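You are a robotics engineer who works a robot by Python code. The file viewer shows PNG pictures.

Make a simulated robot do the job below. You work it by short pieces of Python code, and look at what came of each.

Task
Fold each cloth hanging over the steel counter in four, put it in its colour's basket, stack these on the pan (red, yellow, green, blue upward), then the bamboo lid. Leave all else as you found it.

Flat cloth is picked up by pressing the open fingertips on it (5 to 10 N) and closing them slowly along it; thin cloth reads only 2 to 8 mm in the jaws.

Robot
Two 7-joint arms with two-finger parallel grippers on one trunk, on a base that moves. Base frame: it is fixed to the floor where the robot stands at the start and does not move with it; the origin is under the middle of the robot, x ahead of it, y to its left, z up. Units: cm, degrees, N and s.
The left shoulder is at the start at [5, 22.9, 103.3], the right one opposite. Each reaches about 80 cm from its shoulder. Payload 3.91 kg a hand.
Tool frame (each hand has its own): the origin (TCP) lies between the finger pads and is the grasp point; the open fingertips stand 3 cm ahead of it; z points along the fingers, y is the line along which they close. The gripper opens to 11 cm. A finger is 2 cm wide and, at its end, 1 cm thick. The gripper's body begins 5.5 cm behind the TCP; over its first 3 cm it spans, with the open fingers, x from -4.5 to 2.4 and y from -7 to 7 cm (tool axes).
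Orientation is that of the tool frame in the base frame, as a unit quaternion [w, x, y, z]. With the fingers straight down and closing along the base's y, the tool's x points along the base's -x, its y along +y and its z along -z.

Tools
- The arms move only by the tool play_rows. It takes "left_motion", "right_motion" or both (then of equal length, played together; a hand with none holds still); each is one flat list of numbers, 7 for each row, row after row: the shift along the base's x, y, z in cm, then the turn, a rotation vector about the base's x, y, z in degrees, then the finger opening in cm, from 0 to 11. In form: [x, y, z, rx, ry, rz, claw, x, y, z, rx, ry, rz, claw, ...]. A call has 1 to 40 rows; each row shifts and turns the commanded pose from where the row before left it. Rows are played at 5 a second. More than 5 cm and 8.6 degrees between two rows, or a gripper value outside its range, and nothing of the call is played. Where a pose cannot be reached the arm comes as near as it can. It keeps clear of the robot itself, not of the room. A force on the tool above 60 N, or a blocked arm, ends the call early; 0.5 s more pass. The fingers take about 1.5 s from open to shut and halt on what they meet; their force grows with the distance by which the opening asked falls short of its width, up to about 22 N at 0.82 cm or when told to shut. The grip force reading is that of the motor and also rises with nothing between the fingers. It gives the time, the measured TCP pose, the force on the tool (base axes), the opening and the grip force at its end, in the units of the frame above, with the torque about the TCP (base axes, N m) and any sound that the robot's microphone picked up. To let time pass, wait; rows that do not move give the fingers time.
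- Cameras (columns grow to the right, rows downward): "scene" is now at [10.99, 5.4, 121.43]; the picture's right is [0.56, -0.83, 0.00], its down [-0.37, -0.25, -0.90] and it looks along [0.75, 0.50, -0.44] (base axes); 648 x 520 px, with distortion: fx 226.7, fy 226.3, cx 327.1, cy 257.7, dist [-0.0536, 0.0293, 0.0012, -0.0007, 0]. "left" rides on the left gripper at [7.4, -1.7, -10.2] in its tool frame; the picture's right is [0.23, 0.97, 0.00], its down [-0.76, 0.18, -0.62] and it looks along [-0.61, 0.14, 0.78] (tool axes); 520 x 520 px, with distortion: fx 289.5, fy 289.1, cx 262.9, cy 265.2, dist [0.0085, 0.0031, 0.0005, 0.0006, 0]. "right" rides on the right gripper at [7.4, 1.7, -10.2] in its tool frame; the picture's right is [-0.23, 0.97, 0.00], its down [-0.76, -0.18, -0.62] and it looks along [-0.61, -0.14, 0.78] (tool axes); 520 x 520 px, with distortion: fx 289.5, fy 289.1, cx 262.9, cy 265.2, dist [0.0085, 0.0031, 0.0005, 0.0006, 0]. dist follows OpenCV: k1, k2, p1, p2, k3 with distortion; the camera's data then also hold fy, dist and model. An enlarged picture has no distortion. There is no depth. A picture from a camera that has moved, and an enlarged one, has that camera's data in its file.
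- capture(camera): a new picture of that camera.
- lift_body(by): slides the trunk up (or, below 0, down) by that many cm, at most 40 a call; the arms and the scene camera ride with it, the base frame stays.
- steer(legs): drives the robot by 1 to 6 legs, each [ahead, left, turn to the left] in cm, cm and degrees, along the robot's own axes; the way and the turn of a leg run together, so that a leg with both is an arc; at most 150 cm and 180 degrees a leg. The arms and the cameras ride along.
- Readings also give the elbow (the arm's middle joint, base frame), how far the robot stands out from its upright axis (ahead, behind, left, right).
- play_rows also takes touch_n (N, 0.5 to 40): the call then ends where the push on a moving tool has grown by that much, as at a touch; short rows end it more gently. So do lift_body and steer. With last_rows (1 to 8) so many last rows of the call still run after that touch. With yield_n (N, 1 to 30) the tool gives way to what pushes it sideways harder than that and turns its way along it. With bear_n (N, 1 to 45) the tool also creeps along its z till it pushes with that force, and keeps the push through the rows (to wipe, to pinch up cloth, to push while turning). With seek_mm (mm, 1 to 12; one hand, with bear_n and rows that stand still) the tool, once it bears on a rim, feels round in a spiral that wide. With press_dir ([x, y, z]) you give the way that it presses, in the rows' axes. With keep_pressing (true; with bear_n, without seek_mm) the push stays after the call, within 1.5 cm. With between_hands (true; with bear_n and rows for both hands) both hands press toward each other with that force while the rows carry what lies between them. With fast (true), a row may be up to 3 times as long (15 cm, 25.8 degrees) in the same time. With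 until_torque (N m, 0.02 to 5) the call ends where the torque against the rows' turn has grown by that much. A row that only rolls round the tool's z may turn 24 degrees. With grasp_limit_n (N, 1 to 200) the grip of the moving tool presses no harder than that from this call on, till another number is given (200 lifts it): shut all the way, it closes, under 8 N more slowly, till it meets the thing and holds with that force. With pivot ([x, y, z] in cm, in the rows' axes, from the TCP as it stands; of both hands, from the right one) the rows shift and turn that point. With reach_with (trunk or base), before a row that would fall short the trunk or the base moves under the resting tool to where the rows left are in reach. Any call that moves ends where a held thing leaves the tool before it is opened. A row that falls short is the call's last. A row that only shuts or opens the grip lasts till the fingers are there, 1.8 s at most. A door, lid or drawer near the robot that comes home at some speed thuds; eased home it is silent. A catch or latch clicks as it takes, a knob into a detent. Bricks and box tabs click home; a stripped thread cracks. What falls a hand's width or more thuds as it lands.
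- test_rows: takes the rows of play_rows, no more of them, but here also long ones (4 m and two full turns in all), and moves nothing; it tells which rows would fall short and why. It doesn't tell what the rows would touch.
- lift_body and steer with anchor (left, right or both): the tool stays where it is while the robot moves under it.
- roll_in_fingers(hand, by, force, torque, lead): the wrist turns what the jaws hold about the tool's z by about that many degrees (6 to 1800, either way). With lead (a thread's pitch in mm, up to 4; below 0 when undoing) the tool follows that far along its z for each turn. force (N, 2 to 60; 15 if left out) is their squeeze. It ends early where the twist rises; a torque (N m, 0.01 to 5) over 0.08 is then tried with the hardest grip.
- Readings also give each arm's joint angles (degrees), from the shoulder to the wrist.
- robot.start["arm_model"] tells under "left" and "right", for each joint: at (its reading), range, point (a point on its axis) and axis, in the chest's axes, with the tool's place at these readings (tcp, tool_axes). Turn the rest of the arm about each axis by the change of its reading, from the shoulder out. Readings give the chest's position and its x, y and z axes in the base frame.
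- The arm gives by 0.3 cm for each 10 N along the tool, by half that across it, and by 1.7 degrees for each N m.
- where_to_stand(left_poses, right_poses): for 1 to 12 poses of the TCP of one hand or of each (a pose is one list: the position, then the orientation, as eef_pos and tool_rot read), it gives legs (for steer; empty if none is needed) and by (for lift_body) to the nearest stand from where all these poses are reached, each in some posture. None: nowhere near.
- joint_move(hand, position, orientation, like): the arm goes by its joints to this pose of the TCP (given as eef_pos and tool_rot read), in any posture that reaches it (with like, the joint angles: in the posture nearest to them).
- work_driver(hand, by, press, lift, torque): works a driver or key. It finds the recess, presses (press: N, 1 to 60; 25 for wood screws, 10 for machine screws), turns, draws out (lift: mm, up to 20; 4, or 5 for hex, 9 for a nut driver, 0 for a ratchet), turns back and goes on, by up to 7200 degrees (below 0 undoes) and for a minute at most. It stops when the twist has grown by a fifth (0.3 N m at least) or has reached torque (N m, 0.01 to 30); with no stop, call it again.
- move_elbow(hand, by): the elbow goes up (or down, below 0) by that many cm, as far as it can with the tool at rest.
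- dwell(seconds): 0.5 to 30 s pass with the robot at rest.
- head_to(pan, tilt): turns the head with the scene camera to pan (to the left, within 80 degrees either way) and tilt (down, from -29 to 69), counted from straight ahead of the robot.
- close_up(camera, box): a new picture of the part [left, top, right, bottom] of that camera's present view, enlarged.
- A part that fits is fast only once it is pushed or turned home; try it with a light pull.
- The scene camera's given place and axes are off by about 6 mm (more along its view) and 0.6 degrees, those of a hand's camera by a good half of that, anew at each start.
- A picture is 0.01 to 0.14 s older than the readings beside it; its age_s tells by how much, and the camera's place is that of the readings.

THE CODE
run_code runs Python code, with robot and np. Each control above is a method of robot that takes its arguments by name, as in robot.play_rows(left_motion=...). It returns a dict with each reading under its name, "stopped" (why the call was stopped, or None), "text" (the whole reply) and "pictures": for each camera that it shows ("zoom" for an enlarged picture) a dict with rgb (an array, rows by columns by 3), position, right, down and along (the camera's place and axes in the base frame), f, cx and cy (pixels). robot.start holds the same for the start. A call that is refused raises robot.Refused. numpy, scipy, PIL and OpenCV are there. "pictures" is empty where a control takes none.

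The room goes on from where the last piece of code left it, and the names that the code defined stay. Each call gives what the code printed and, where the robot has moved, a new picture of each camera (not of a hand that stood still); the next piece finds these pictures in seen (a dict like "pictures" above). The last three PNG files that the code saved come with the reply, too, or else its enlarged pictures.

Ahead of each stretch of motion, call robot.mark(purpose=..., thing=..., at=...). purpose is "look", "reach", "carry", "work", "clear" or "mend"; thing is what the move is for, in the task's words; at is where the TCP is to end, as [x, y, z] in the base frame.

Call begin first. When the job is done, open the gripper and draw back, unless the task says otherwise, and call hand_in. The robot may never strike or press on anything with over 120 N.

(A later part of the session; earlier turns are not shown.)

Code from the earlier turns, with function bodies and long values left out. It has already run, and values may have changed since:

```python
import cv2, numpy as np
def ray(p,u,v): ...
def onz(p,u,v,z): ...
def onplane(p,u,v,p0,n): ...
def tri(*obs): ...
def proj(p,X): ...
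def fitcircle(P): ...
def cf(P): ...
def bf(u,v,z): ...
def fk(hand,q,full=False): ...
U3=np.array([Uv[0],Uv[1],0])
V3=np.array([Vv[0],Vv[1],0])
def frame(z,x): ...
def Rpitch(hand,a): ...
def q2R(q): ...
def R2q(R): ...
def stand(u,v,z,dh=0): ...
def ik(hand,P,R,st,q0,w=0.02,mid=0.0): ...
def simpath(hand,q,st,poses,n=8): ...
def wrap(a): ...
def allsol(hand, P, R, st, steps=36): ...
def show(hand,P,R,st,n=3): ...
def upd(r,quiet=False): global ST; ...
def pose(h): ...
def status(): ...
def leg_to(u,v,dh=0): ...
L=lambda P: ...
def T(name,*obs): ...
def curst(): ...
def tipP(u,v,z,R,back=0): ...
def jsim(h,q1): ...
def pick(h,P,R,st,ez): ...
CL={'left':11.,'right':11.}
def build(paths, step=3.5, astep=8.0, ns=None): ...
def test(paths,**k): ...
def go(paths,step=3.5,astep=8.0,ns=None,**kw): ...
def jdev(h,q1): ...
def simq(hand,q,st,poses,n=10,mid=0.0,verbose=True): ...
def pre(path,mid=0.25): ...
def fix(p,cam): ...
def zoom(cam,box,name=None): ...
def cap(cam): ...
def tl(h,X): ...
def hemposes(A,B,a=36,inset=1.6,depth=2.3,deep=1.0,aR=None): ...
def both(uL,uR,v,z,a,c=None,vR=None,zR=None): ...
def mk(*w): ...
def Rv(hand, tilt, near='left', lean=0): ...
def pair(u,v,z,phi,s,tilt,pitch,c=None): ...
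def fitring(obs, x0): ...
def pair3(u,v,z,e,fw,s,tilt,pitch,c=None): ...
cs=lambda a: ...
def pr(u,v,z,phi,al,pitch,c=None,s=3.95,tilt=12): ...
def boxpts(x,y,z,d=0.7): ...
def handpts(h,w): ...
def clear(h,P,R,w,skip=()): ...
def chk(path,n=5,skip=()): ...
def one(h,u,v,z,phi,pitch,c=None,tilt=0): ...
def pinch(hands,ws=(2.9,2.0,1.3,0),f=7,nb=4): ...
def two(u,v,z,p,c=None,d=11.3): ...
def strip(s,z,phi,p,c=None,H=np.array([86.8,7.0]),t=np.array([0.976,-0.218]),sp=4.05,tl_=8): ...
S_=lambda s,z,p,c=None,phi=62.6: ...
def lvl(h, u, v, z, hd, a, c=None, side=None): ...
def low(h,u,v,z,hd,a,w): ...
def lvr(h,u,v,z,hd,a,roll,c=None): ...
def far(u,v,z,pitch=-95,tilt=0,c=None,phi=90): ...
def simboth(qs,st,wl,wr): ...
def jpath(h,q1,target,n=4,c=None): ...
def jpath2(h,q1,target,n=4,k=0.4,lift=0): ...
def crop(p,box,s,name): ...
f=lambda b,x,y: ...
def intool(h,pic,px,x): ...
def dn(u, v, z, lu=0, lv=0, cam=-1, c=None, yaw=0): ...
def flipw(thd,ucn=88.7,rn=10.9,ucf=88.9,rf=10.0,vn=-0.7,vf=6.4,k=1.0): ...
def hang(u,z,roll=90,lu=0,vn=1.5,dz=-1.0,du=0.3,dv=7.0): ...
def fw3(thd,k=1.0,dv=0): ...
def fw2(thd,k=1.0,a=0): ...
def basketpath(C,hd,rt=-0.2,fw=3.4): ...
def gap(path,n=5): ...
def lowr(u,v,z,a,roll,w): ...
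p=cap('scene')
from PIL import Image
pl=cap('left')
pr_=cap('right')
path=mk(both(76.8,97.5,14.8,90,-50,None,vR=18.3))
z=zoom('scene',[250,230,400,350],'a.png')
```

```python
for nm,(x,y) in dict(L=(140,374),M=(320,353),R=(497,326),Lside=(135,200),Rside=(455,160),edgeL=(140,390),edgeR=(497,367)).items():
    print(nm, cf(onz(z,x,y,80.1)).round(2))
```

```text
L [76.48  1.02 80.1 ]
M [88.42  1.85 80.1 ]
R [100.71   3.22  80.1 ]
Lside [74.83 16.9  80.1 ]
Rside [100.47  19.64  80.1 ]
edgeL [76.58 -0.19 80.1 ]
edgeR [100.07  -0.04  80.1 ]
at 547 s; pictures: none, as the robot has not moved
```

```python
path=mk(both(76.9,97.7,11.9,88.1,-48,None,vR=14.6),both(77.1,97.9,7.9,85.2,-40,None,vR=10.2),both(77.2,98.1,5.2,83.6,-30,None,vR=7.3))
test(path);chk(path);pre(path)
robot.mark(purpose='work',thing='green cloth',at=list(map(float,path['left'][-1][0])))
r=go(path,step=1.8)
status()
z=zoom('scene',[250,230,400,350],'a.png')
```

```text
6 rows: every row is in reach
left [((7.3, 'top'), (9.1, 'red')), ((4.3, 'top'), (7.8, 'red')), ((2.6, 'top'), (8.0, 'red'))]
right [((7.3, 'top'), (9.6, 'top')), ((4.3, 'top'), (5.7, 'top')), ((2.6, 'top'), (5.9, 'top'))]
  left [ 73.  28. -95.  93.  31. -67.  -9.] 0.0 elbow [ 50.57 -15.76 111.  ] min z 111.0
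  left [ 65.  30. -97. 101.  12. -70.   2.] 0.0 elbow [ 49.52 -17.65 107.54] min z 107.5
  left [  57.   30. -100.  104.   -8.  -75.   11.] 0.0 elbow [ 49.32 -19.64 104.23] min z 104.2
  right [  78.   29. -100.   88.   36.  -59.  -10.] 0.0 elbow [122.11 -15.36 113.17] min z 113.2
  right [  69.   33. -101.   98.   15.  -64.    3.] 0.0 elbow [124.03 -17.52 109.52] min z 109.5
  right [  60.   34. -102.  103.   -7.  -69.   12.] 0.0 elbow [124.76 -19.71 106.01] min z 106.0
t 549.9 robot [ 86.36 -47.66 119.48] hd 0.2
left tcp [77.21  2.54 85.09] tip [77.21  5.13 83.58] w 0.18 gf 22.1 F [-0.5, -0.6, 0.4] q [60.8, 29.6, -104.0, 104.3, -6.2, -75.2, 13.7] el [ 49.55 -18.72 105.5 ]
right tcp [98.15  4.62 85.04] tip [98.16  7.21 83.54] w 0.18 gf 22.0 F [-0.4, -0.6, -0.3] q [66.2, 32.9, -109.1, 102.7, -4.5, -69.8, 17.9] el [124.17 -18.27 108.  ]
at 550 s; pictures: scene, right, left, a.png
```

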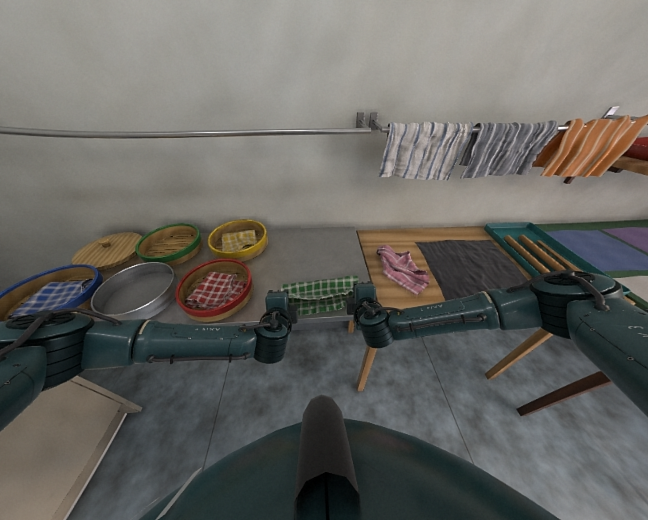

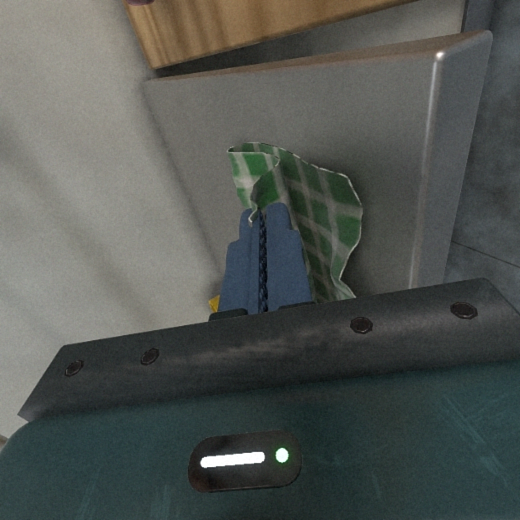

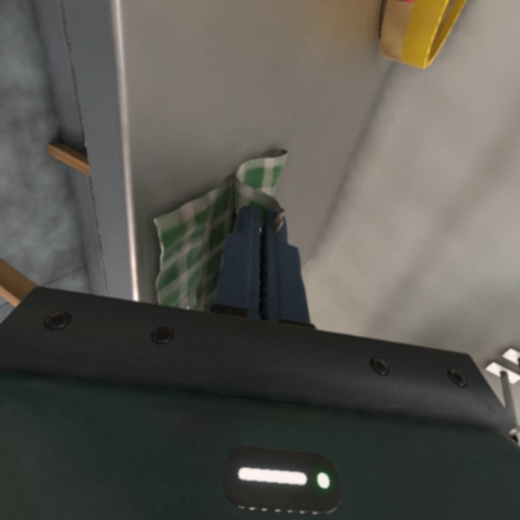

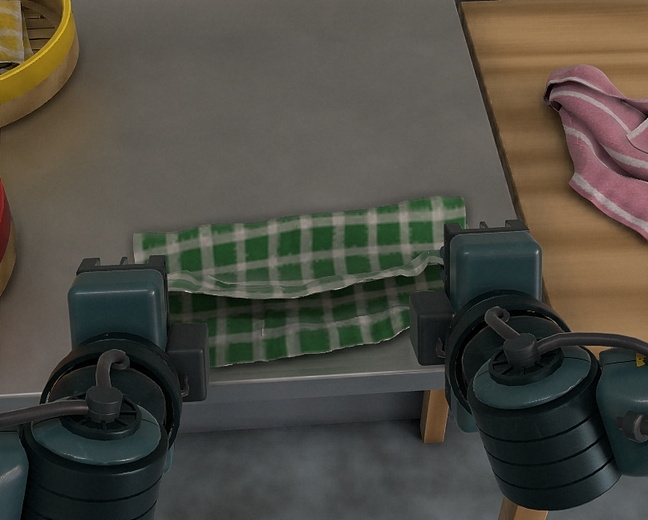

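```python
for nm,(x,y,zz) in dict(cL=(135,234,80.8),cM=(300,215,80.8),cR=(465,197,80.8),hemlow=(290,357,80.1),hemlowL=(212,366,80.1),hemlowR=(390,340,80.1),hemup=(290,298,83),hemup2=(290,298,82)).items():
    print(nm, cf(onz(z,x,y,zz)).round(2))
pl,pr_=seen['left'],seen['right']
print('L corner',cf(onz(pl,154,218,80.1)),'crease',cf(onz(pl,286,152,80.8)),'edge',cf(onz(pl,132,218,80)))
print('R corner',cf(onz(pr_,350,178,80.1)),'crease',cf(onz(pr_,229,150,80.8)),'edge',cf(onz(pr_,425,178,80)))
zl=zoom('left',[130,120,330,320]);zr=zoom('right',[200,120,400,320])
Image.fromarray(np.hstack([zl['rgb'],zr['rgb']])).save('b.png')
```

```text
cL [75.3  12.65 80.8 ]
cM [87.6  13.72 80.8 ]
cR [100.38  14.74  80.8 ]
hemlow [86.4   1.61 80.1 ]
hemlowL [81.22  1.26 80.1 ]
hemlowR [93.21  2.51 80.1 ]
hemup [86.58  4.27 83.  ]
hemup2 [86.57  5.04 82.  ]
L corner [77.17  1.02 80.1 ] crease [75.78 12.34 80.8 ] edge [76.81 -0.05 80.  ]
R corner [99.89  4.44 80.1 ] crease [99.58 16.52 80.8 ] edge [100.65   0.97  80.  ]
at 550 s; pictures: b.png
```

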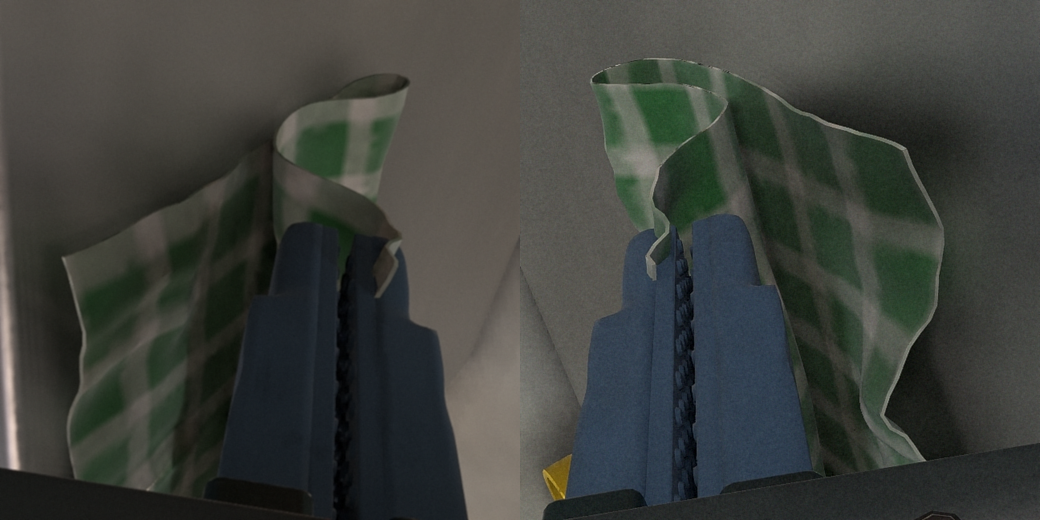

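```python
path=mk(both(77.4,98.6,3.1,82.7,-24,None,vR=5.2),both(77.5,98.8,2.5,81.6,-22,None,vR=4.6))
test(path);chk(path);pre(path)
robot.mark(purpose='work',thing='green cloth',at=list(map(float,path['left'][-1][0])))
r=go(path,step=1.2)
status()
z=zoom('scene',[250,230,400,350],'a.png')
zl=zoom('left',[130,120,330,320]);zr=zoom('right',[200,120,400,320])
Image.fromarray(np.hstack([zl['rgb'],zr['rgb']])).save('b.png')
```

```text
2 rows: every row is in reach
left [((1.6, 'top'), (9.1, 'red')), ((0.5, 'top'), (10.4, 'red'))]
right [((1.6, 'top'), (7.8, 'top')), ((0.5, 'top'), (11.2, 'top'))]
  left [  55.   29. -104.  105.  -18.  -79.   17.] 0.0 elbow [ 49.71 -20.26 102.88] min z 102.9
  left [  50.   29. -103.  103.  -24.  -79.   17.] 0.0 elbow [ 49.91 -21.46 101.23] min z 101.2
  right [  60.   34. -108.  104.  -17.  -74.   21.] 0.0 elbow [124.84 -20.02 105.42] min z 105.4
  right [  55.   34. -106.  102.  -23.  -74.   21.] 0.0 elbow [124.92 -21.24 103.71] min z 103.7
t 551.4 robot [ 86.36 -47.66 119.56] hd 0.2
left tcp [77.47 -0.26 82.71] tip [77.47  2.52 81.58] w 0.18 gf 22.1 F [-0.5, -0.7, 0.1] q [55.2, 27.7, -108.7, 102.4, -21.0, -80.5, 21.3] el [ 50.43 -19.83 102.9 ]
right tcp [98.67  1.87 82.72] tip [98.67  4.65 81.59] w 0.18 gf 22.3 F [-0.4, -0.2, -0.3] q [59.7, 32.8, -112.2, 102.2, -20.2, -75.0, 24.6] el [124.21 -19.77 105.29]
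at 551 s; pictures: scene, right, left, a.png, b.png
```

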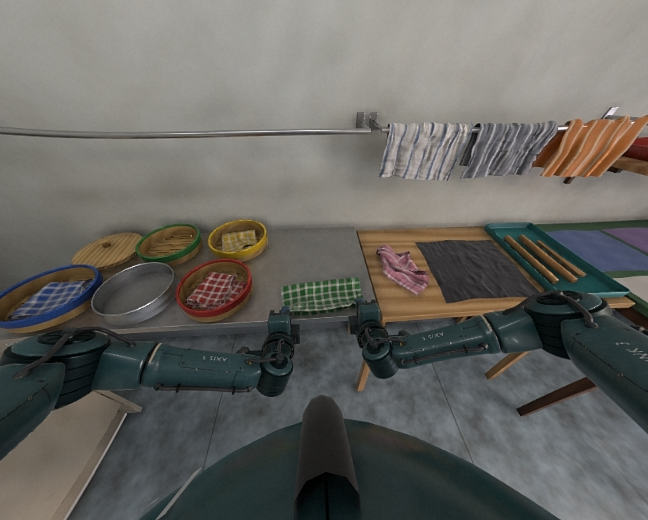

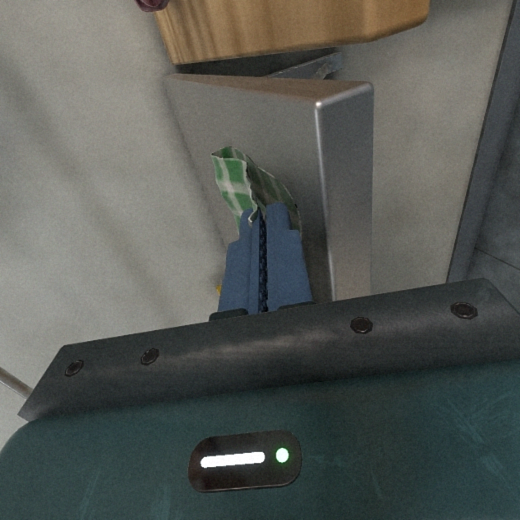

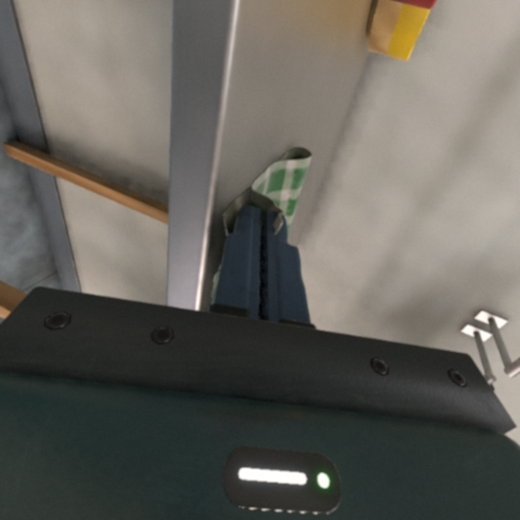

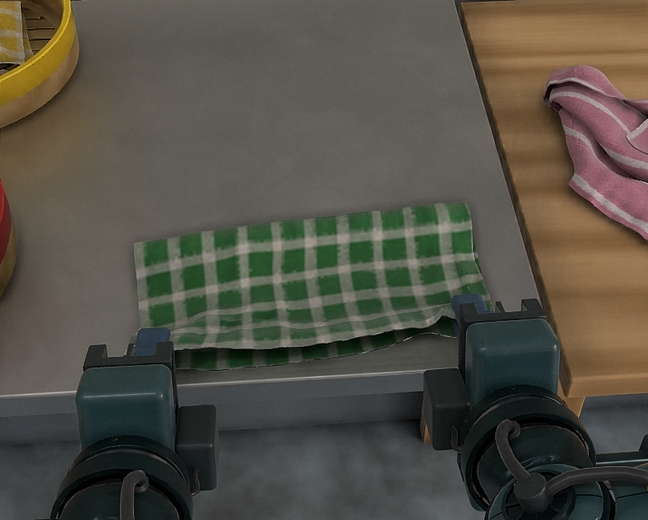

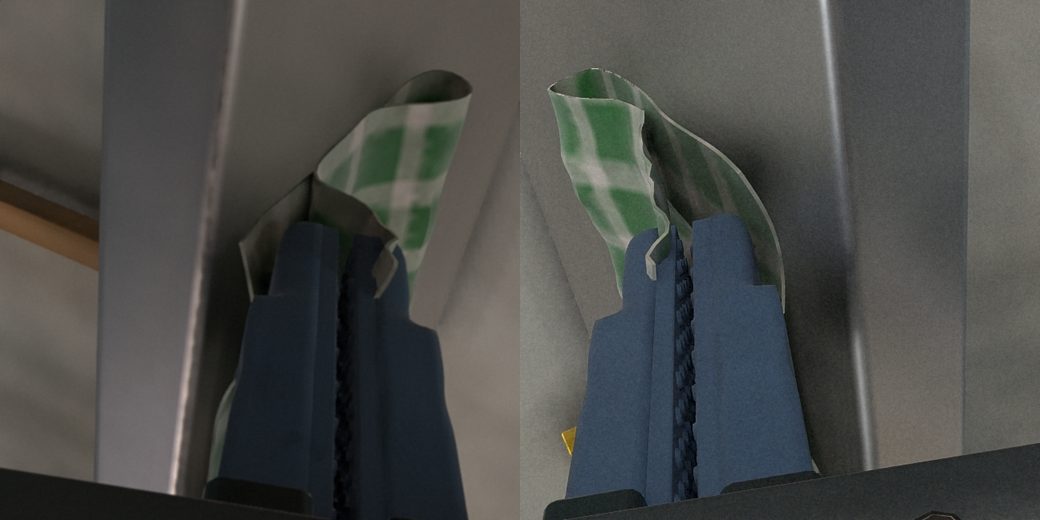

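```python
for nm,(x,y,zz) in dict(cL=(134,243,80.8),cR=(468,204,80.8),hemlow=(290,363,80.1),hemlowL=(195,369,80.1),hemlowR=(440,335,80.1),hemup=(290,348,81.5)).items():
    print(nm, cf(onz(z,x,y,zz)).round(2))
path=mk(both(77.5,98.7,3.9,81.4,-22,None,vR=4.9))
robot.mark(purpose='work',thing='green cloth',at=list(map(float,both(77.5,98.7,0.4,81.4,-22)[0][0])))
r=go(path,step=1.5)
def slide(dL,dR,n=4,nb=4,f=3):
    m={}
    for h,d in(('left',dL),('right',dR)):
        if d is None: continue
        D=(d[0]*U3+d[1]*V3)/n
        m[h+'_motion']=[0,0,0,0,0,0,CL[h]]*nb+[*map(float,D),0,0,0,CL[h]]*n
    return upd(robot.play_rows(**m,bear_n=f,press_dir=[0,0,-1]))
r=slide((0,-3.5),(0,-2.9))
print(r['text'][:600])
status()
z=zoom('scene',[250,230,400,350],'a.png')
zl=zoom('left',[130,120,330,320]);zr=zoom('right',[200,120,400,320])
Image.fromarray(np.hstack([zl['rgb'],zr['rgb']])).save('b.png')
```

```text
cL [75.28 11.85 80.8 ]
cR [100.5   14.06  80.8 ]
hemlow [86.38  1.2  80.1 ]
hemlowL [80.09  1.16 80.1 ]
hemlowR [96.68  2.74 80.1 ]
hemup [86.43  1.4  81.5 ]
t: 554.1
left_eef_pos: [66.21, -22.76, 82.22]
left_tool_rot: [0.33, 0.486, 0.671, 0.453]
left_contact_force: [0.2, -0.6, 2.9]
left_wrist_torque: [0.04, -0.02, 0.19]
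left_gripper_width: 0.18
left_finger_force: 22.3
left_joint angles: [52.6, 28.0, -108.9, 104.3, -23.8, -83.0, 21.3]
left_elbow: [40.2, -2.6, 101.91]
right_eef_pos: [74.25, -42.41, 82.51]
right_tool_rot: [-0.456, 0.67, -0.484, 0.329]
right_contact_force: [0.1, 0.0, 3.0]
right_wrist_torque: [0.01, -0.13, 0.11]
right_gripper_width: 0.18
right_finger_force: 22.3
right_joint angles: [57.2, 34.1, -112.7, 105.8, -23.7, -78.5, 25.1]
right_
t 554.1 robot [ 86.36 -47.66 119.56] hd 0.2
left tcp [77.58 -2.31 82.22] tip [77.59  0.48 81.1 ] w 0.18 gf 22.3 F [0.2, -0.6, 2.9] q [52.6, 28.0, -108.9, 104.3, -23.8, -83.0, 21.3] el [ 50.34 -20.77 101.91]
right tcp [98.76 -0.77 82.51] tip [98.75  2.02 81.41] w 0.18 gf 22.3 F [0.1, 0.0, 3.0] q [57.2, 34.1, -112.7, 105.8, -23.7, -78.5, 25.1] el [124.84 -20.71 104.41]
at 555 s; pictures: scene, right, left, a.png, b.png
```

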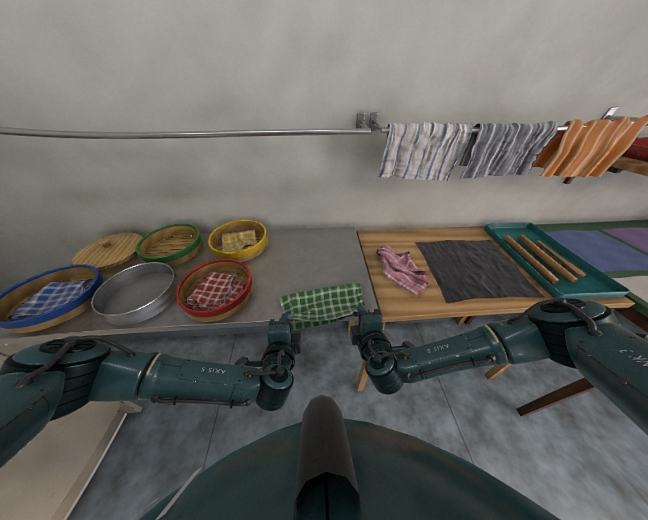

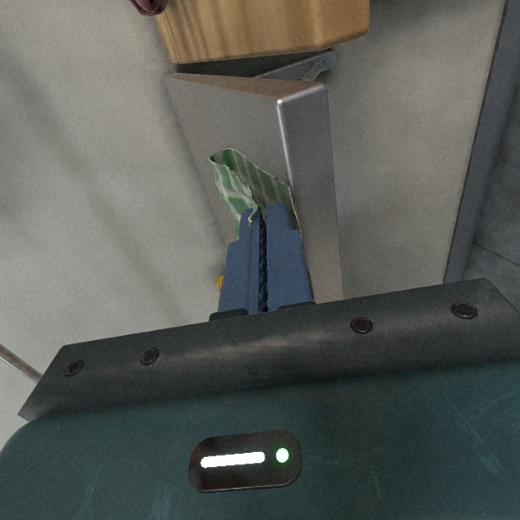

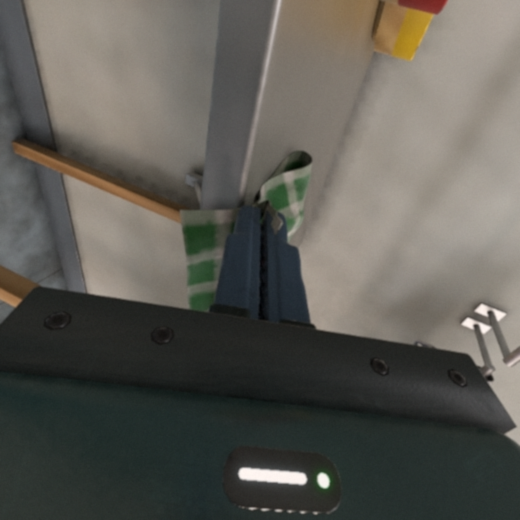

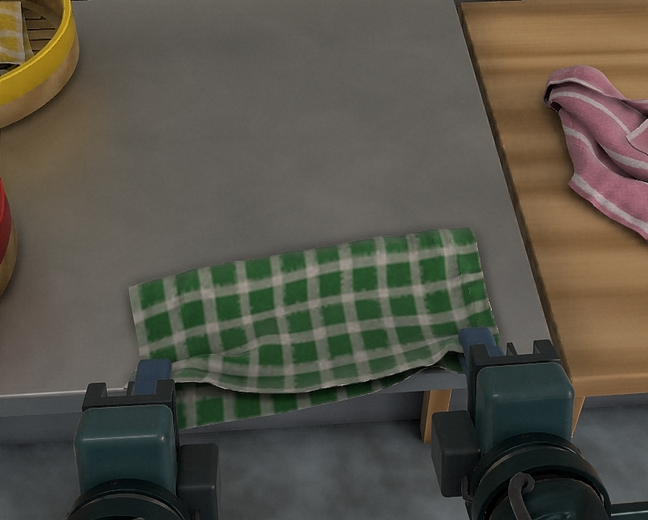

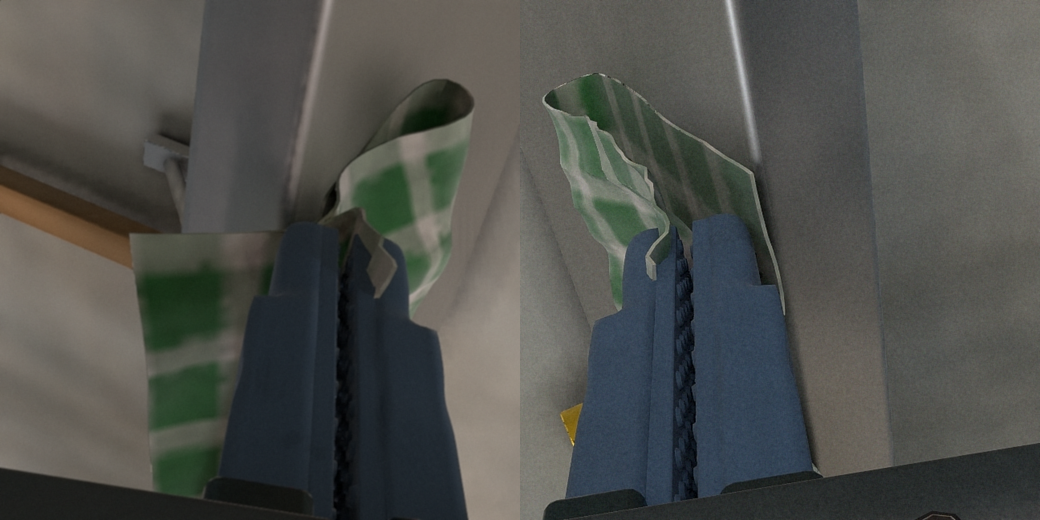

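```python
pl=seen['left']
print('low corner',cf(onplane(pl,180,210,bf(77.0,0,80),U3)),cf(onplane(pl,180,210,bf(77,-0.3,80),V3)))
path={'left':[lvl('left',77.5,-0.4,81.3,0,-21),lvl('left',77.5,-1.5,80.6,0,-20),lvl('left',77.5,-1.6,80.2,0,-18,2.4),lvl('left',77.6,-3.8,78.9,0,-10,3.4),low('left',77.8,-3.6,76.0,0,0,6.0)]}
test(path);pre(path)
robot.mark(purpose='reach',thing='green cloth',at=list(map(float,path['left'][-1][0])))
r=go(path,step=1.5,ns=[1,1,3,2,2])
status()
z=zoom('scene',[250,230,400,350],'a.png')
zl=zoom('left',[130,100,370,340],'b.png')
```

```text
low corner [77.   -2.69 78.02] [78.63 -0.3  76.49]
6 rows: every row is in reach
  left [  49.   29. -106.  106.  -27.  -83.   19.] 0.0 elbow [ 49.79 -22.05 100.79] min z 100.8
  left [  45.   29. -104.  105.  -32.  -83.   18.] 0.0 elbow [ 49.64 -23.57  99.33] min z 99.3
  left [  41.   29. -101.  103.  -36.  -82.   17.] 0.0 elbow [ 49.69 -24.81  98.19] min z 98.2
  left [  34.   28. -101.   98.  -51.  -85.   22.] 0.0 elbow [ 50.59 -27.33  95.79] min z 95.8
  left [ 30.  25. -99.  89. -63. -86.  27.] 0.0 elbow [ 52.06 -28.78  94.21] min z 94.2
t 556.9 robot [ 86.36 -47.66 119.46] hd 0.2
left tcp [77.75 -6.72 78.83] tip [77.74 -3.72 78.84] w 6.02 gf 0.1 F [-0.6, -1.0, 0.2] q [42.0, 20.7, -117.2, 88.4, -50.8, -96.6, 33.9] el [ 53.94 -23.64  96.83]
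right tcp [98.76 -0.76 82.51] tip [98.75  2.03 81.41] w 0.18 gf 21.6 F [-0.4, 0.1, 2.7] q [57.3, 34.2, -112.6, 106.0, -23.6, -78.6, 25.0] el [124.84 -20.71 104.41]
at 557 s; pictures: scene, left, a.png, b.png
```

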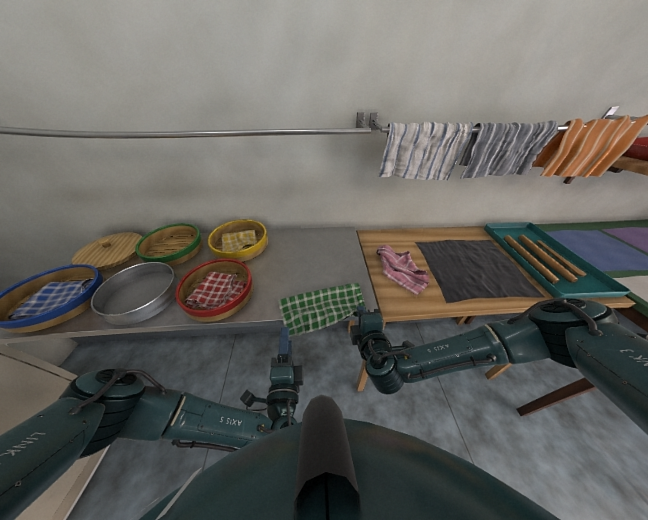

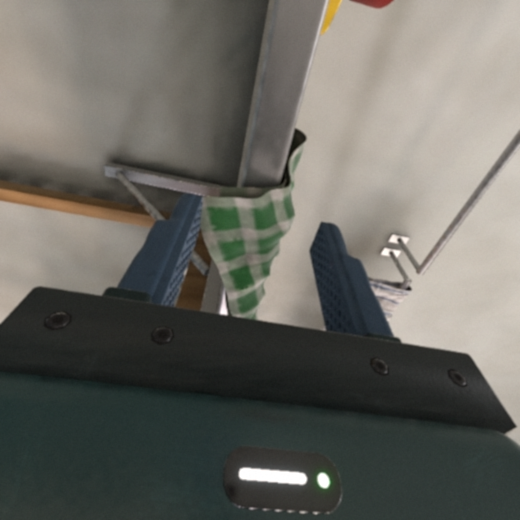

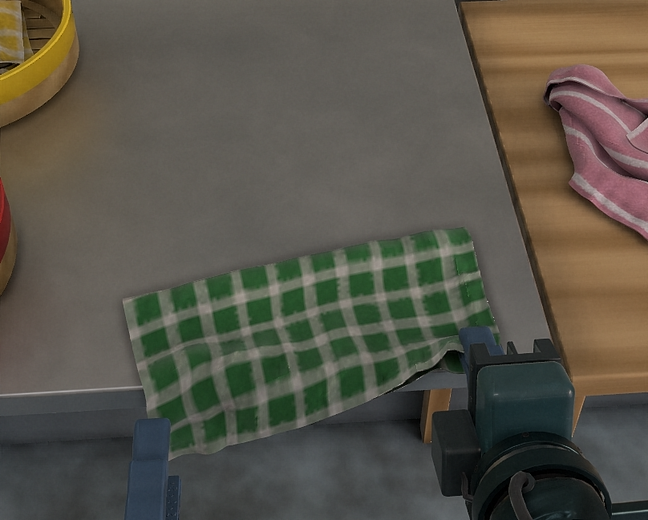

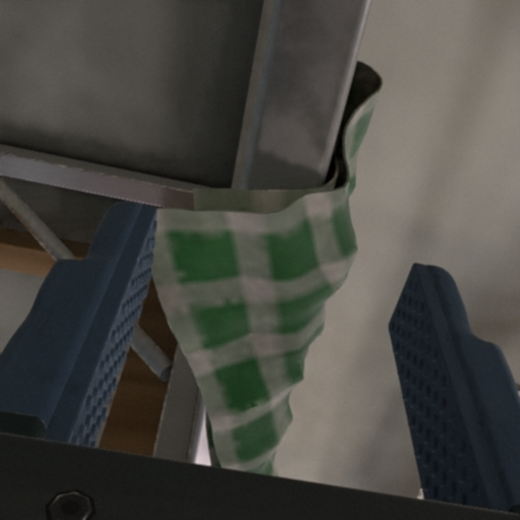

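```python
for nm,(x,y) in dict(up=(158,208),low=(194,190),slabbot=(233,188),up_edge=(335,190)).items():
    print(nm,[cf(onplane(zl,x,y,bf(u,0,80),U3)).round(2) for u in(76.5,77.0,77.5)], cf(onplane(zl,x,y,bf(77,0,80),V3)).round(2))
for nm,(x,y,zz) in dict(cL=(122,300,80.8),cR=(466,228,80.8),Ledge=(142,388,80.1)).items():
    print(nm, cf(onz(z,x,y,zz)).round(2))
for v in(-0.5,-1,-1.5): print(cf(onplane(z,168,459,bf(77,v,80),V3)).round(2),cf(onplane(z,147,415,bf(77,v,80),V3)).round(2))
```

```text
up [array([76.5 , -4.31, 75.85]), array([77.  , -3.28, 75.74]), array([77.5 , -2.26, 75.64])] [78.61  0.   75.41]
low [array([76.5 , -3.02, 76.48]), array([77.  , -1.9 , 76.43]), array([77.5 , -0.77, 76.38])] [77.84  0.   76.34]
slabbot [array([76.5 , -2.44, 77.36]), array([77.  , -1.27, 77.38]), array([77.5, -0.1, 77.4])] [77.54 -0.   77.4 ]
up_edge [array([76.5 , -1.19, 80.  ]), array([77.  ,  0.09, 80.23]), array([77.5 ,  1.36, 80.46])] [76.97  0.   80.21]
cL [74.9   6.57 80.8 ]
cR [99.91 11.56 80.8 ]
Ledge [76.71 -0.12 80.1 ]
[77.46 -0.5  71.66] [76.73 -0.5  77.48]
[77.59 -1.   72.55] [76.87 -1.   78.29]
[77.72 -1.5  73.44] [77.01 -1.5  79.1 ]
at 557 s; pictures: none, as the robot has not moved
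```

```python
path={'left':[low('left',78.6,-3.0,74.8,0,0,6.8),low('left',78.7,0.6,74.9,0,0,6.8),low('left',78.7,0.5,76.7,0,0,6.2),low('left',78.6,-0.6,77.4,0,0,5.6),low('left',78.3,-0.7,79.5,0,0,3.6),low('left',78.2,-0.7,79.9,0,0,1.6),lvl('left',78.2,-0.7,80.1,0,0,0)]}
test(path);pre(path)
robot.mark(purpose='reach',thing='green cloth',at=list(map(float,path['left'][-1][0])))
r=go(path,step=1.3,ns=[1,3,2,1,2,2,2])
status()
z=zoom('scene',[250,230,400,350],'a.png')
zl=zoom('left',[170,120,350,300],'b.png')
```

```text
8 rows: every row is in reach
  left [  37.   21. -110.   86.  -55.  -91.   32.] 0.0 elbow [ 54.   -25.37  95.47] min z 95.5
  left [  37.   20. -103.   81.  -57.  -84.   32.] 0.0 elbow [ 54.24 -25.5   95.28] min z 95.3
  left [ 35.  22. -99.  85. -59. -83.  28.] 0.0 elbow [ 53.26 -26.36  95.07] min z 95.1
  left [ 32.  24. -96.  88. -61. -82.  25.] 0.0 elbow [ 52.63 -27.73  94.45] min z 94.4
  left [ 30.  25. -93.  91. -63. -80.  23.] 0.0 elbow [ 51.84 -28.61  94.29] min z 94.3
  left [ 27.  25. -90.  89. -65. -78.  23.] 0.0 elbow [ 51.98 -29.52  93.73] min z 93.7
  left [ 25.  24. -88.  88. -67. -77.  23.] 0.0 elbow [ 52.25 -30.31  93.22] min z 93.2
t 560.2 robot [ 86.36 -47.66 119.55] hd 0.2
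left tcp [78.16 -3.66 80.08] tip [78.15 -0.66 80.06] w 0.34 gf 9.8 F [-0.8, -1.2, -0.3] q [44.8, 20.8, -114.8, 88.0, -48.2, -92.6, 33.0] el [ 53.87 -22.53  97.89]
right tcp [98.76 -0.76 82.51] tip [98.75  2.03 81.41] w 0.18 gf 21.8 F [-0.5, 0.1, 3.2] q [57.2, 34.1, -112.7, 105.8, -23.7, -78.5, 25.1] el [124.84 -20.71 104.41]
at 560 s; pictures: scene, left, a.png, b.png
```

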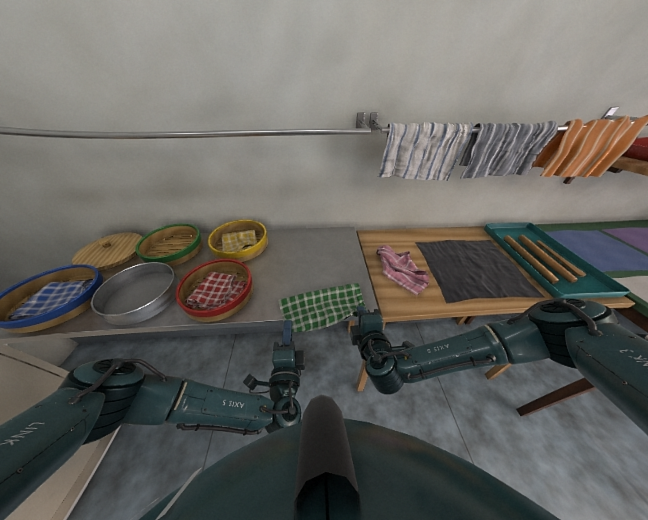

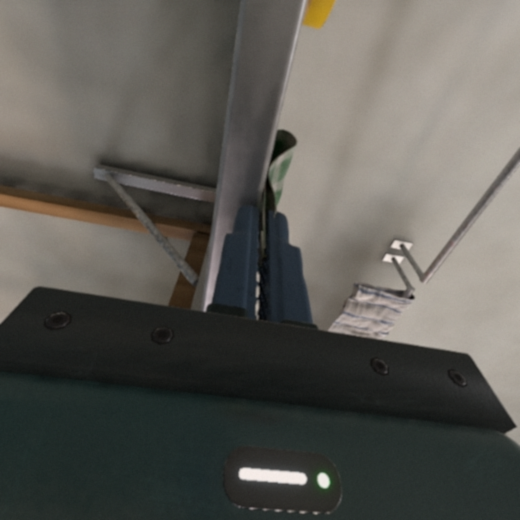

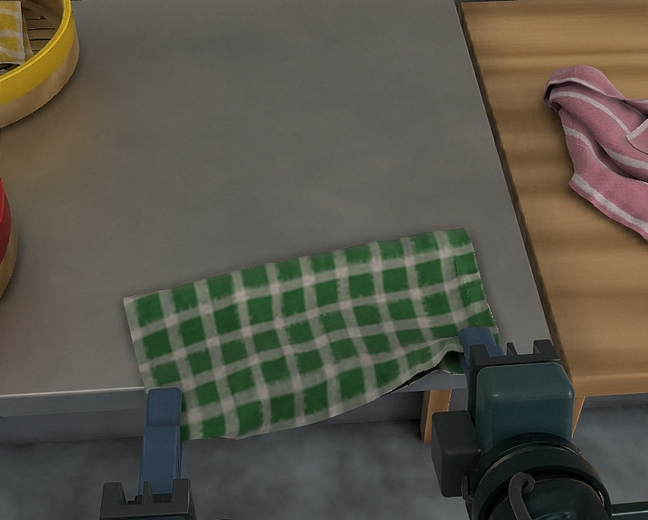

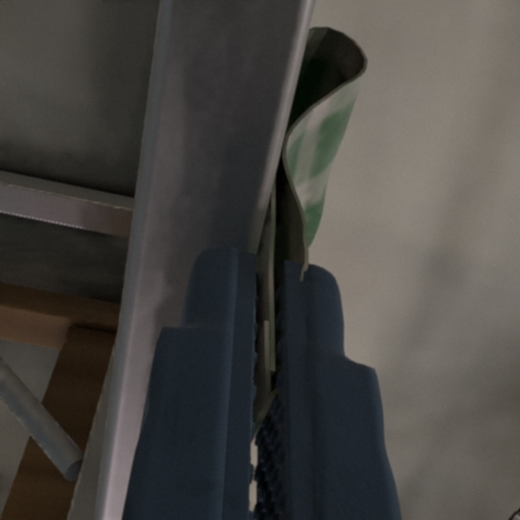

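```python
path={'right':[lvl('right',98.75,1.7,82.7,0,-22,2.4),lvl('right',98.6,-1.4,83.0,0,-24,2.8),dn(92,0,89.5,0,38,-1,3.6,yaw=45),dn(77.0,5.2,84,4,8,-1,4.2,yaw=8)]}
test(path);pre(path);chk(path)
print(gap({'right':path['right'],'left':[(None,None,None)]*4}))
```

```text
15 rows: every row is in reach
  right [  55.   36. -108.  109.  -23.  -79.   21.] 0.0 elbow [125.65 -21.63 104.07] min z 104.1
  right [  51.   38. -106.  115.  -24.  -82.   17.] 0.0 elbow [126.51 -23.19 103.01] min z 103.0
  right [ 53.  27. -76. 115.  21. -93.  25.] 0.0 elbow [121.16 -19.66 102.75] min z 102.7
  right [ 60. -16. -62.  46.  36. -91.  45.] 0.0 elbow [ 98.79 -16.86 105.78] min z 101.8
right [((0.5, 'top'), (30.3, 'red')), ((0.7, 'top'), (30.6, 'red')), ((5.4, 'top'), (19.9, 'top')), ((3.6, 'top'), (7.1, 'red'))]
hand gap [np.float64(11.6), np.float64(11.5), np.float64(8.1), np.float64(3.4)]
None
at 560 s; pictures: scene
```

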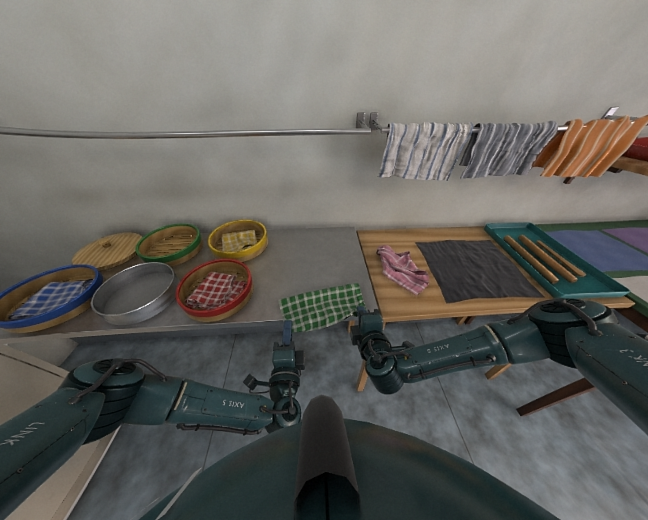

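```python
robot.mark(purpose='reach',thing='green cloth',at=list(map(float,path['right'][-1][0])))
r=go(path,step=[1.5,1.5,3.5,3.5],ns=[3,2,0,0])
status()
z=zoom('scene',[250,230,400,350],'a.png')
zr=zoom('right',[150,120,370,340],'b.png')
```

```text
t 564.6 robot [ 86.36 -47.66 119.46] hd 0.2
left tcp [78.16 -3.63 80.09] tip [78.16 -0.63 80.07] w 0.34 gf 10.2 F [-0.4, -0.8, -0.1] q [44.9, 20.8, -114.8, 88.2, -48.2, -92.7, 32.8] el [ 53.87 -22.53  97.89]
right tcp [76.85  4.82 86.82] tip [77.05  5.23 83.85] w 4.24 gf 0.1 F [-0.2, -0.2, -0.3] q [61.5, -15.3, -65.1, 45.7, 39.6, -90.1, 45.9] el [ 99.09 -16.5  106.21]
at 565 s; pictures: scene, right, a.png, b.png
```

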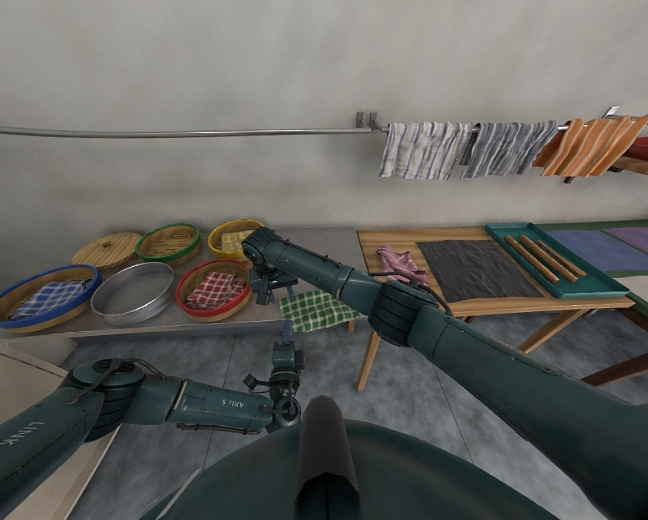

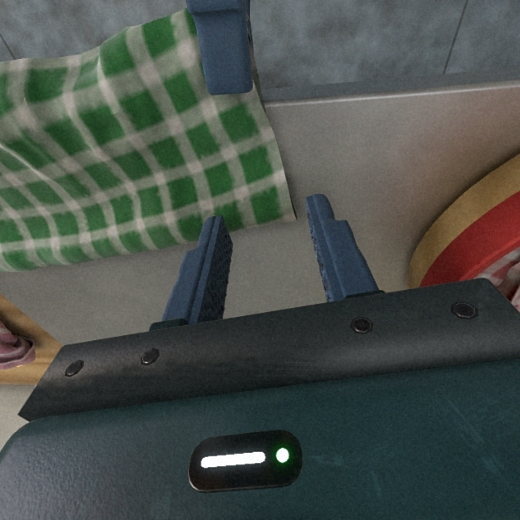

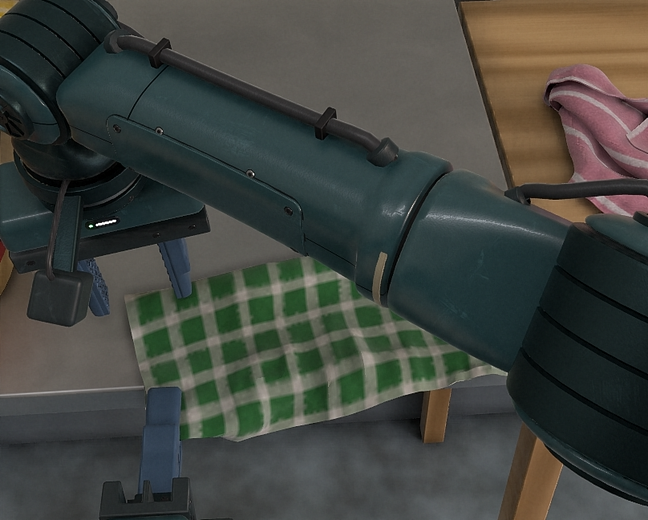

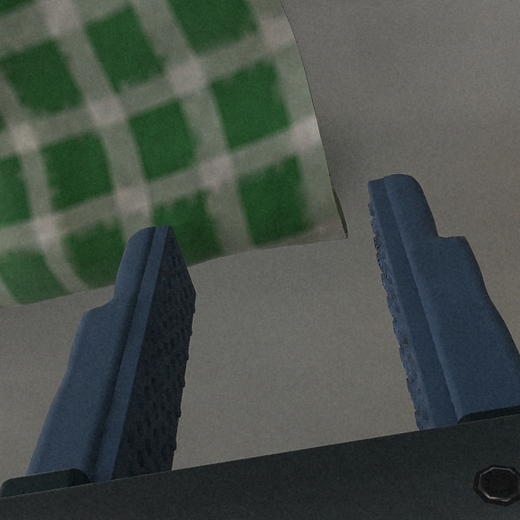

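```python
print(CL)
for nm,(x,y,zz) in dict(corner=(347,237,81.0),e1=(318,130,81.0),e2=(285,10,80.4),cr=(200,262,81.0),cr2=(20,303,81)).items():
    print(nm, cf(onz(zr,x,y,zz)).round(2))
prr=seen['right']
print('left tip',cf(onz(prr,230,93,81.2)),'edge',cf(onz(prr,300,101,80)),cf(onz(prr,500,80,80)))
print('right end hem',cf(onz(z,505,374,80.3)),cf(onz(z,440,387,80.0)))
```

```text
{'left': 0.0, 'right': 4.2}
corner [75.55  7.5  81.  ]
e1 [76.2  4.3 81. ]
e2 [76.82  1.75 80.4 ]
cr [79.69  8.19 81.  ]
cr2 [85.51  9.56 81.  ]
left tip [78.29 -0.02 81.2 ] edge [75.1   0.91 80.  ] [66.12  0.75 80.  ]
right end hem [100.43  -0.81  80.3 ] [96.08 -1.3  80.  ]
at 565 s; pictures: none, as the robot has not moved
```

```python
path={'right':[dn(77.3,5.4,80.6,4,7,-1,4.0,yaw=8)],'left':[(None,None,0.)]}
robot.mark(purpose='reach',thing='green cloth',at=list(map(float,path['right'][-1][0])))
r=go(path,step=1.2)
status()
r=pinch(['right'],f=7,nb=3)
status()
z=zoom('scene',[250,230,400,350],'a.png')
zr=zoom('right',[150,120,370,340],'b.png')
```

```text
t 565.7 robot [ 86.36 -47.66 119.47] hd 0.2
left tcp [78.14 -3.64 80.09] tip [78.13 -0.64 80.07] w 0.34 gf 9.7 F [-0.8, -0.9, -0.1] q [44.9, 20.9, -114.8, 88.2, -48.2, -92.7, 32.9] el [ 53.87 -22.53  97.89]
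right tcp [77.11  5.06 83.57] tip [77.31  5.43 80.6 ] w 3.94 gf 0.1 F [-0.3, -0.1, -0.1] q [59.9, -17.0, -65.6, 39.3, 38.7, -85.1, 43.6] el [ 98.22 -17.19 105.58]
t 572.9 robot [ 86.36 -47.66 119.46] hd 0.2
left tcp [78.15 -3.65 80.13] tip [78.15 -0.65 80.11] w 0.34 gf 9.9 F [0.0, -1.0, 0.1] q [44.9, 20.9, -114.8, 88.2, -48.2, -92.7, 32.8] el [ 53.89 -22.45  97.9 ]
right tcp [77.03  5.1  83.29] tip [77.23  5.47 80.32] w 0.36 gf 3.0 F [-1.4, -0.3, 7.4] q [59.9, -17.8, -65.3, 37.5, 38.5, -84.3, 42.8] el [ 97.79 -17.23 105.69]
at 573 s; pictures: scene, right, a.png, b.png
```

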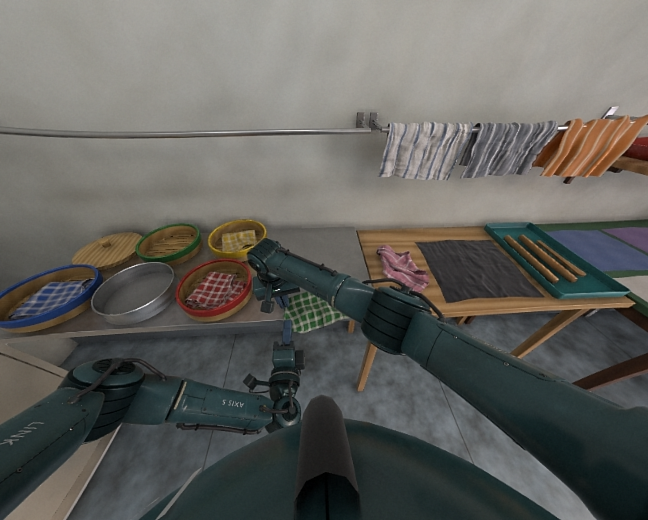

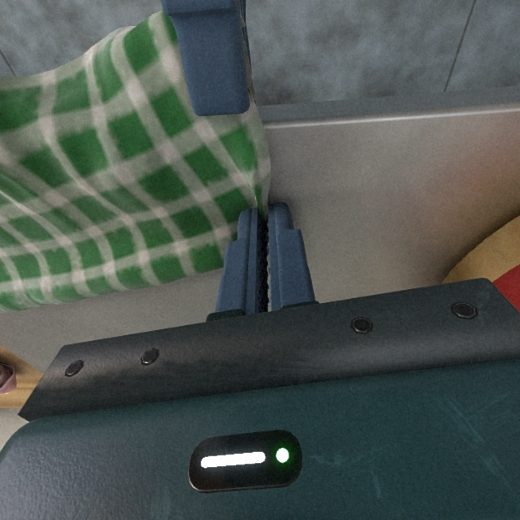

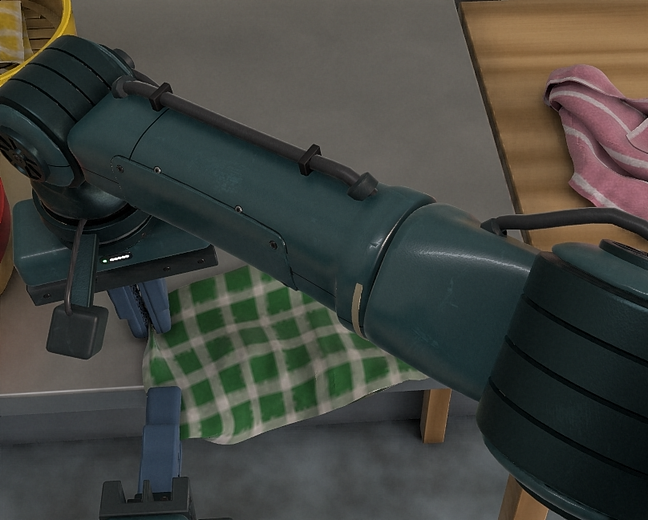

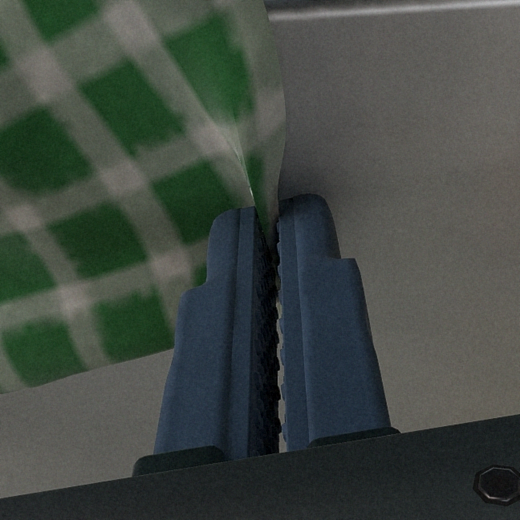

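```python
def flipg(thd,k=1.0,bias=0.6):
    t=np.radians(thd);s=(1-np.cos(t))/2;b=bias*np.sin(t)
    near=lvr('left',88.75-10.6*k*np.cos(t),-0.65+3.35*s+b,80.4+10.6*k*np.sin(t)+1.2*s,np.interp(thd,[0,90,180],[0,0,6]),np.interp(thd,[0,60,120,180],[2,0,-6,-18]),min(thd,177))
    far=dn(87.9-10.7*k*np.cos(t),5.5+3.5*s+b,80.5+10.4*k*np.sin(t)+0.8*s,np.interp(thd,[0,90,180],[4,0,-24]),7,-1,None,yaw=8)
    return near,far
W=[flipg(a,k) for a,k in((18,0.99),(40,0.96),(65,0.94),(90,0.93),(115,0.94),(140,0.96),(162,0.99),(180,1))]
path=mk(*W)
test(path);pre(path);chk(path);gap(path)
```

```text
27 rows: every row is in reach
  left [  45.   23. -111.   94.  -50.  -93.   10.] 0.0 elbow [ 52.87 -22.51  98.39] min z 98.0
  left [  47.   22. -107.   99.  -48.  -93.  -19.] 0.0 elbow [ 53.4  -21.78  98.86] min z 98.4
  left [  49.   17. -104.  100.  -44.  -94.  -50.] 0.0 elbow [ 55.91 -20.53  99.13] min z 98.9
  left [  50.   10. -102.   96.  -38.  -94.  -78.] 0.0 elbow [ 59.6  -19.47  99.34] min z 99.1
  left [  50.    1. -101.   87.  -33.  -94. -103.] 0.0 elbow [ 64.36 -19.16  99.41] min z 99.3
  left [  50.   -7. -101.   77.  -27.  -93. -127.] 0.0 elbow [ 68.78 -19.6   99.64] min z 99.4
  left [  49.  -13. -103.   66.  -21.  -90. -145.] 0.0 elbow [ 72.06 -20.51  99.79] min z 99.6
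  left [  48.  -16. -104.   58.  -18.  -86. -158.] 0.0 elbow [ 73.83 -21.47  99.6 ] min z 99.6
  right [ 63. -14. -67.  45.  43. -89.  45.] 0.0 elbow [ 99.73 -16.1  106.62] min z 105.7
  right [ 66.  -8. -68.  54.  49. -92.  47.] 0.0 elbow [102.96 -14.76 107.61] min z 106.7
  right [ 68.  -0. -69.  62.  54. -94.  47.] 0.0 elbow [107.06 -13.76 108.67] min z 107.7
  right [ 70.   8. -70.  68.  59. -93.  46.] 0.0 elbow [111.27 -13.52 109.41] min z 108.7
  right [ 68.  17. -69.  73.  64. -87.  43.] 0.0 elbow [116.51 -14.63 108.82] min z 108.8
  right [ 64.  25. -67.  75.  69. -80.  37.] 0.0 elbow [120.33 -16.47 107.55] min z 107.6
  right [ 60.  29. -65.  72.  73. -73.  30.] 0.0 elbow [122.24 -18.17 105.98] min z 106.0
  right [ 56.  29. -64.  69.  77. -68.  24.] 0.0 elbow [122.57 -19.29 104.4 ] min z 104.4
left [((0.9, 'top'), (14.6, 'red')), ((2.9, 'top'), (14.7, 'red')), ((6.1, 'top'), (15.6, 'red')), ((8.7, 'top'), (17.8, 'red')), ((8.9, 'top'), (20.8, 'red')), ((6.5, 'top'), (24.7, 'red')), ((3.5, 'top'), (28.6, 'red')), ((0.5, 'top'), (30.8, 'red'))]
right [((0.8, 'top'), (4.6, 'red')), ((4.2, 'top'), (8.0, 'red')), ((7.4, 'top'), (12.1, 'red')), ((9.6, 'top'), (16.2, 'red')), ((9.7, 'top'), (17.3, 'top')), ((7.2, 'top'), (14.0, 'top')), ((4.0, 'top'), (9.8, 'top')), ((0.7, 'top'), (5.8, 'top'))]
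hand gap [np.float64(4.2), np.float64(4.6), np.float64(4.9), np.float64(4.6), np.float64(4.2), np.float64(2.8), np.float64(0.9), np.float64(0.1)]
at 573 s; pictures: scene
```

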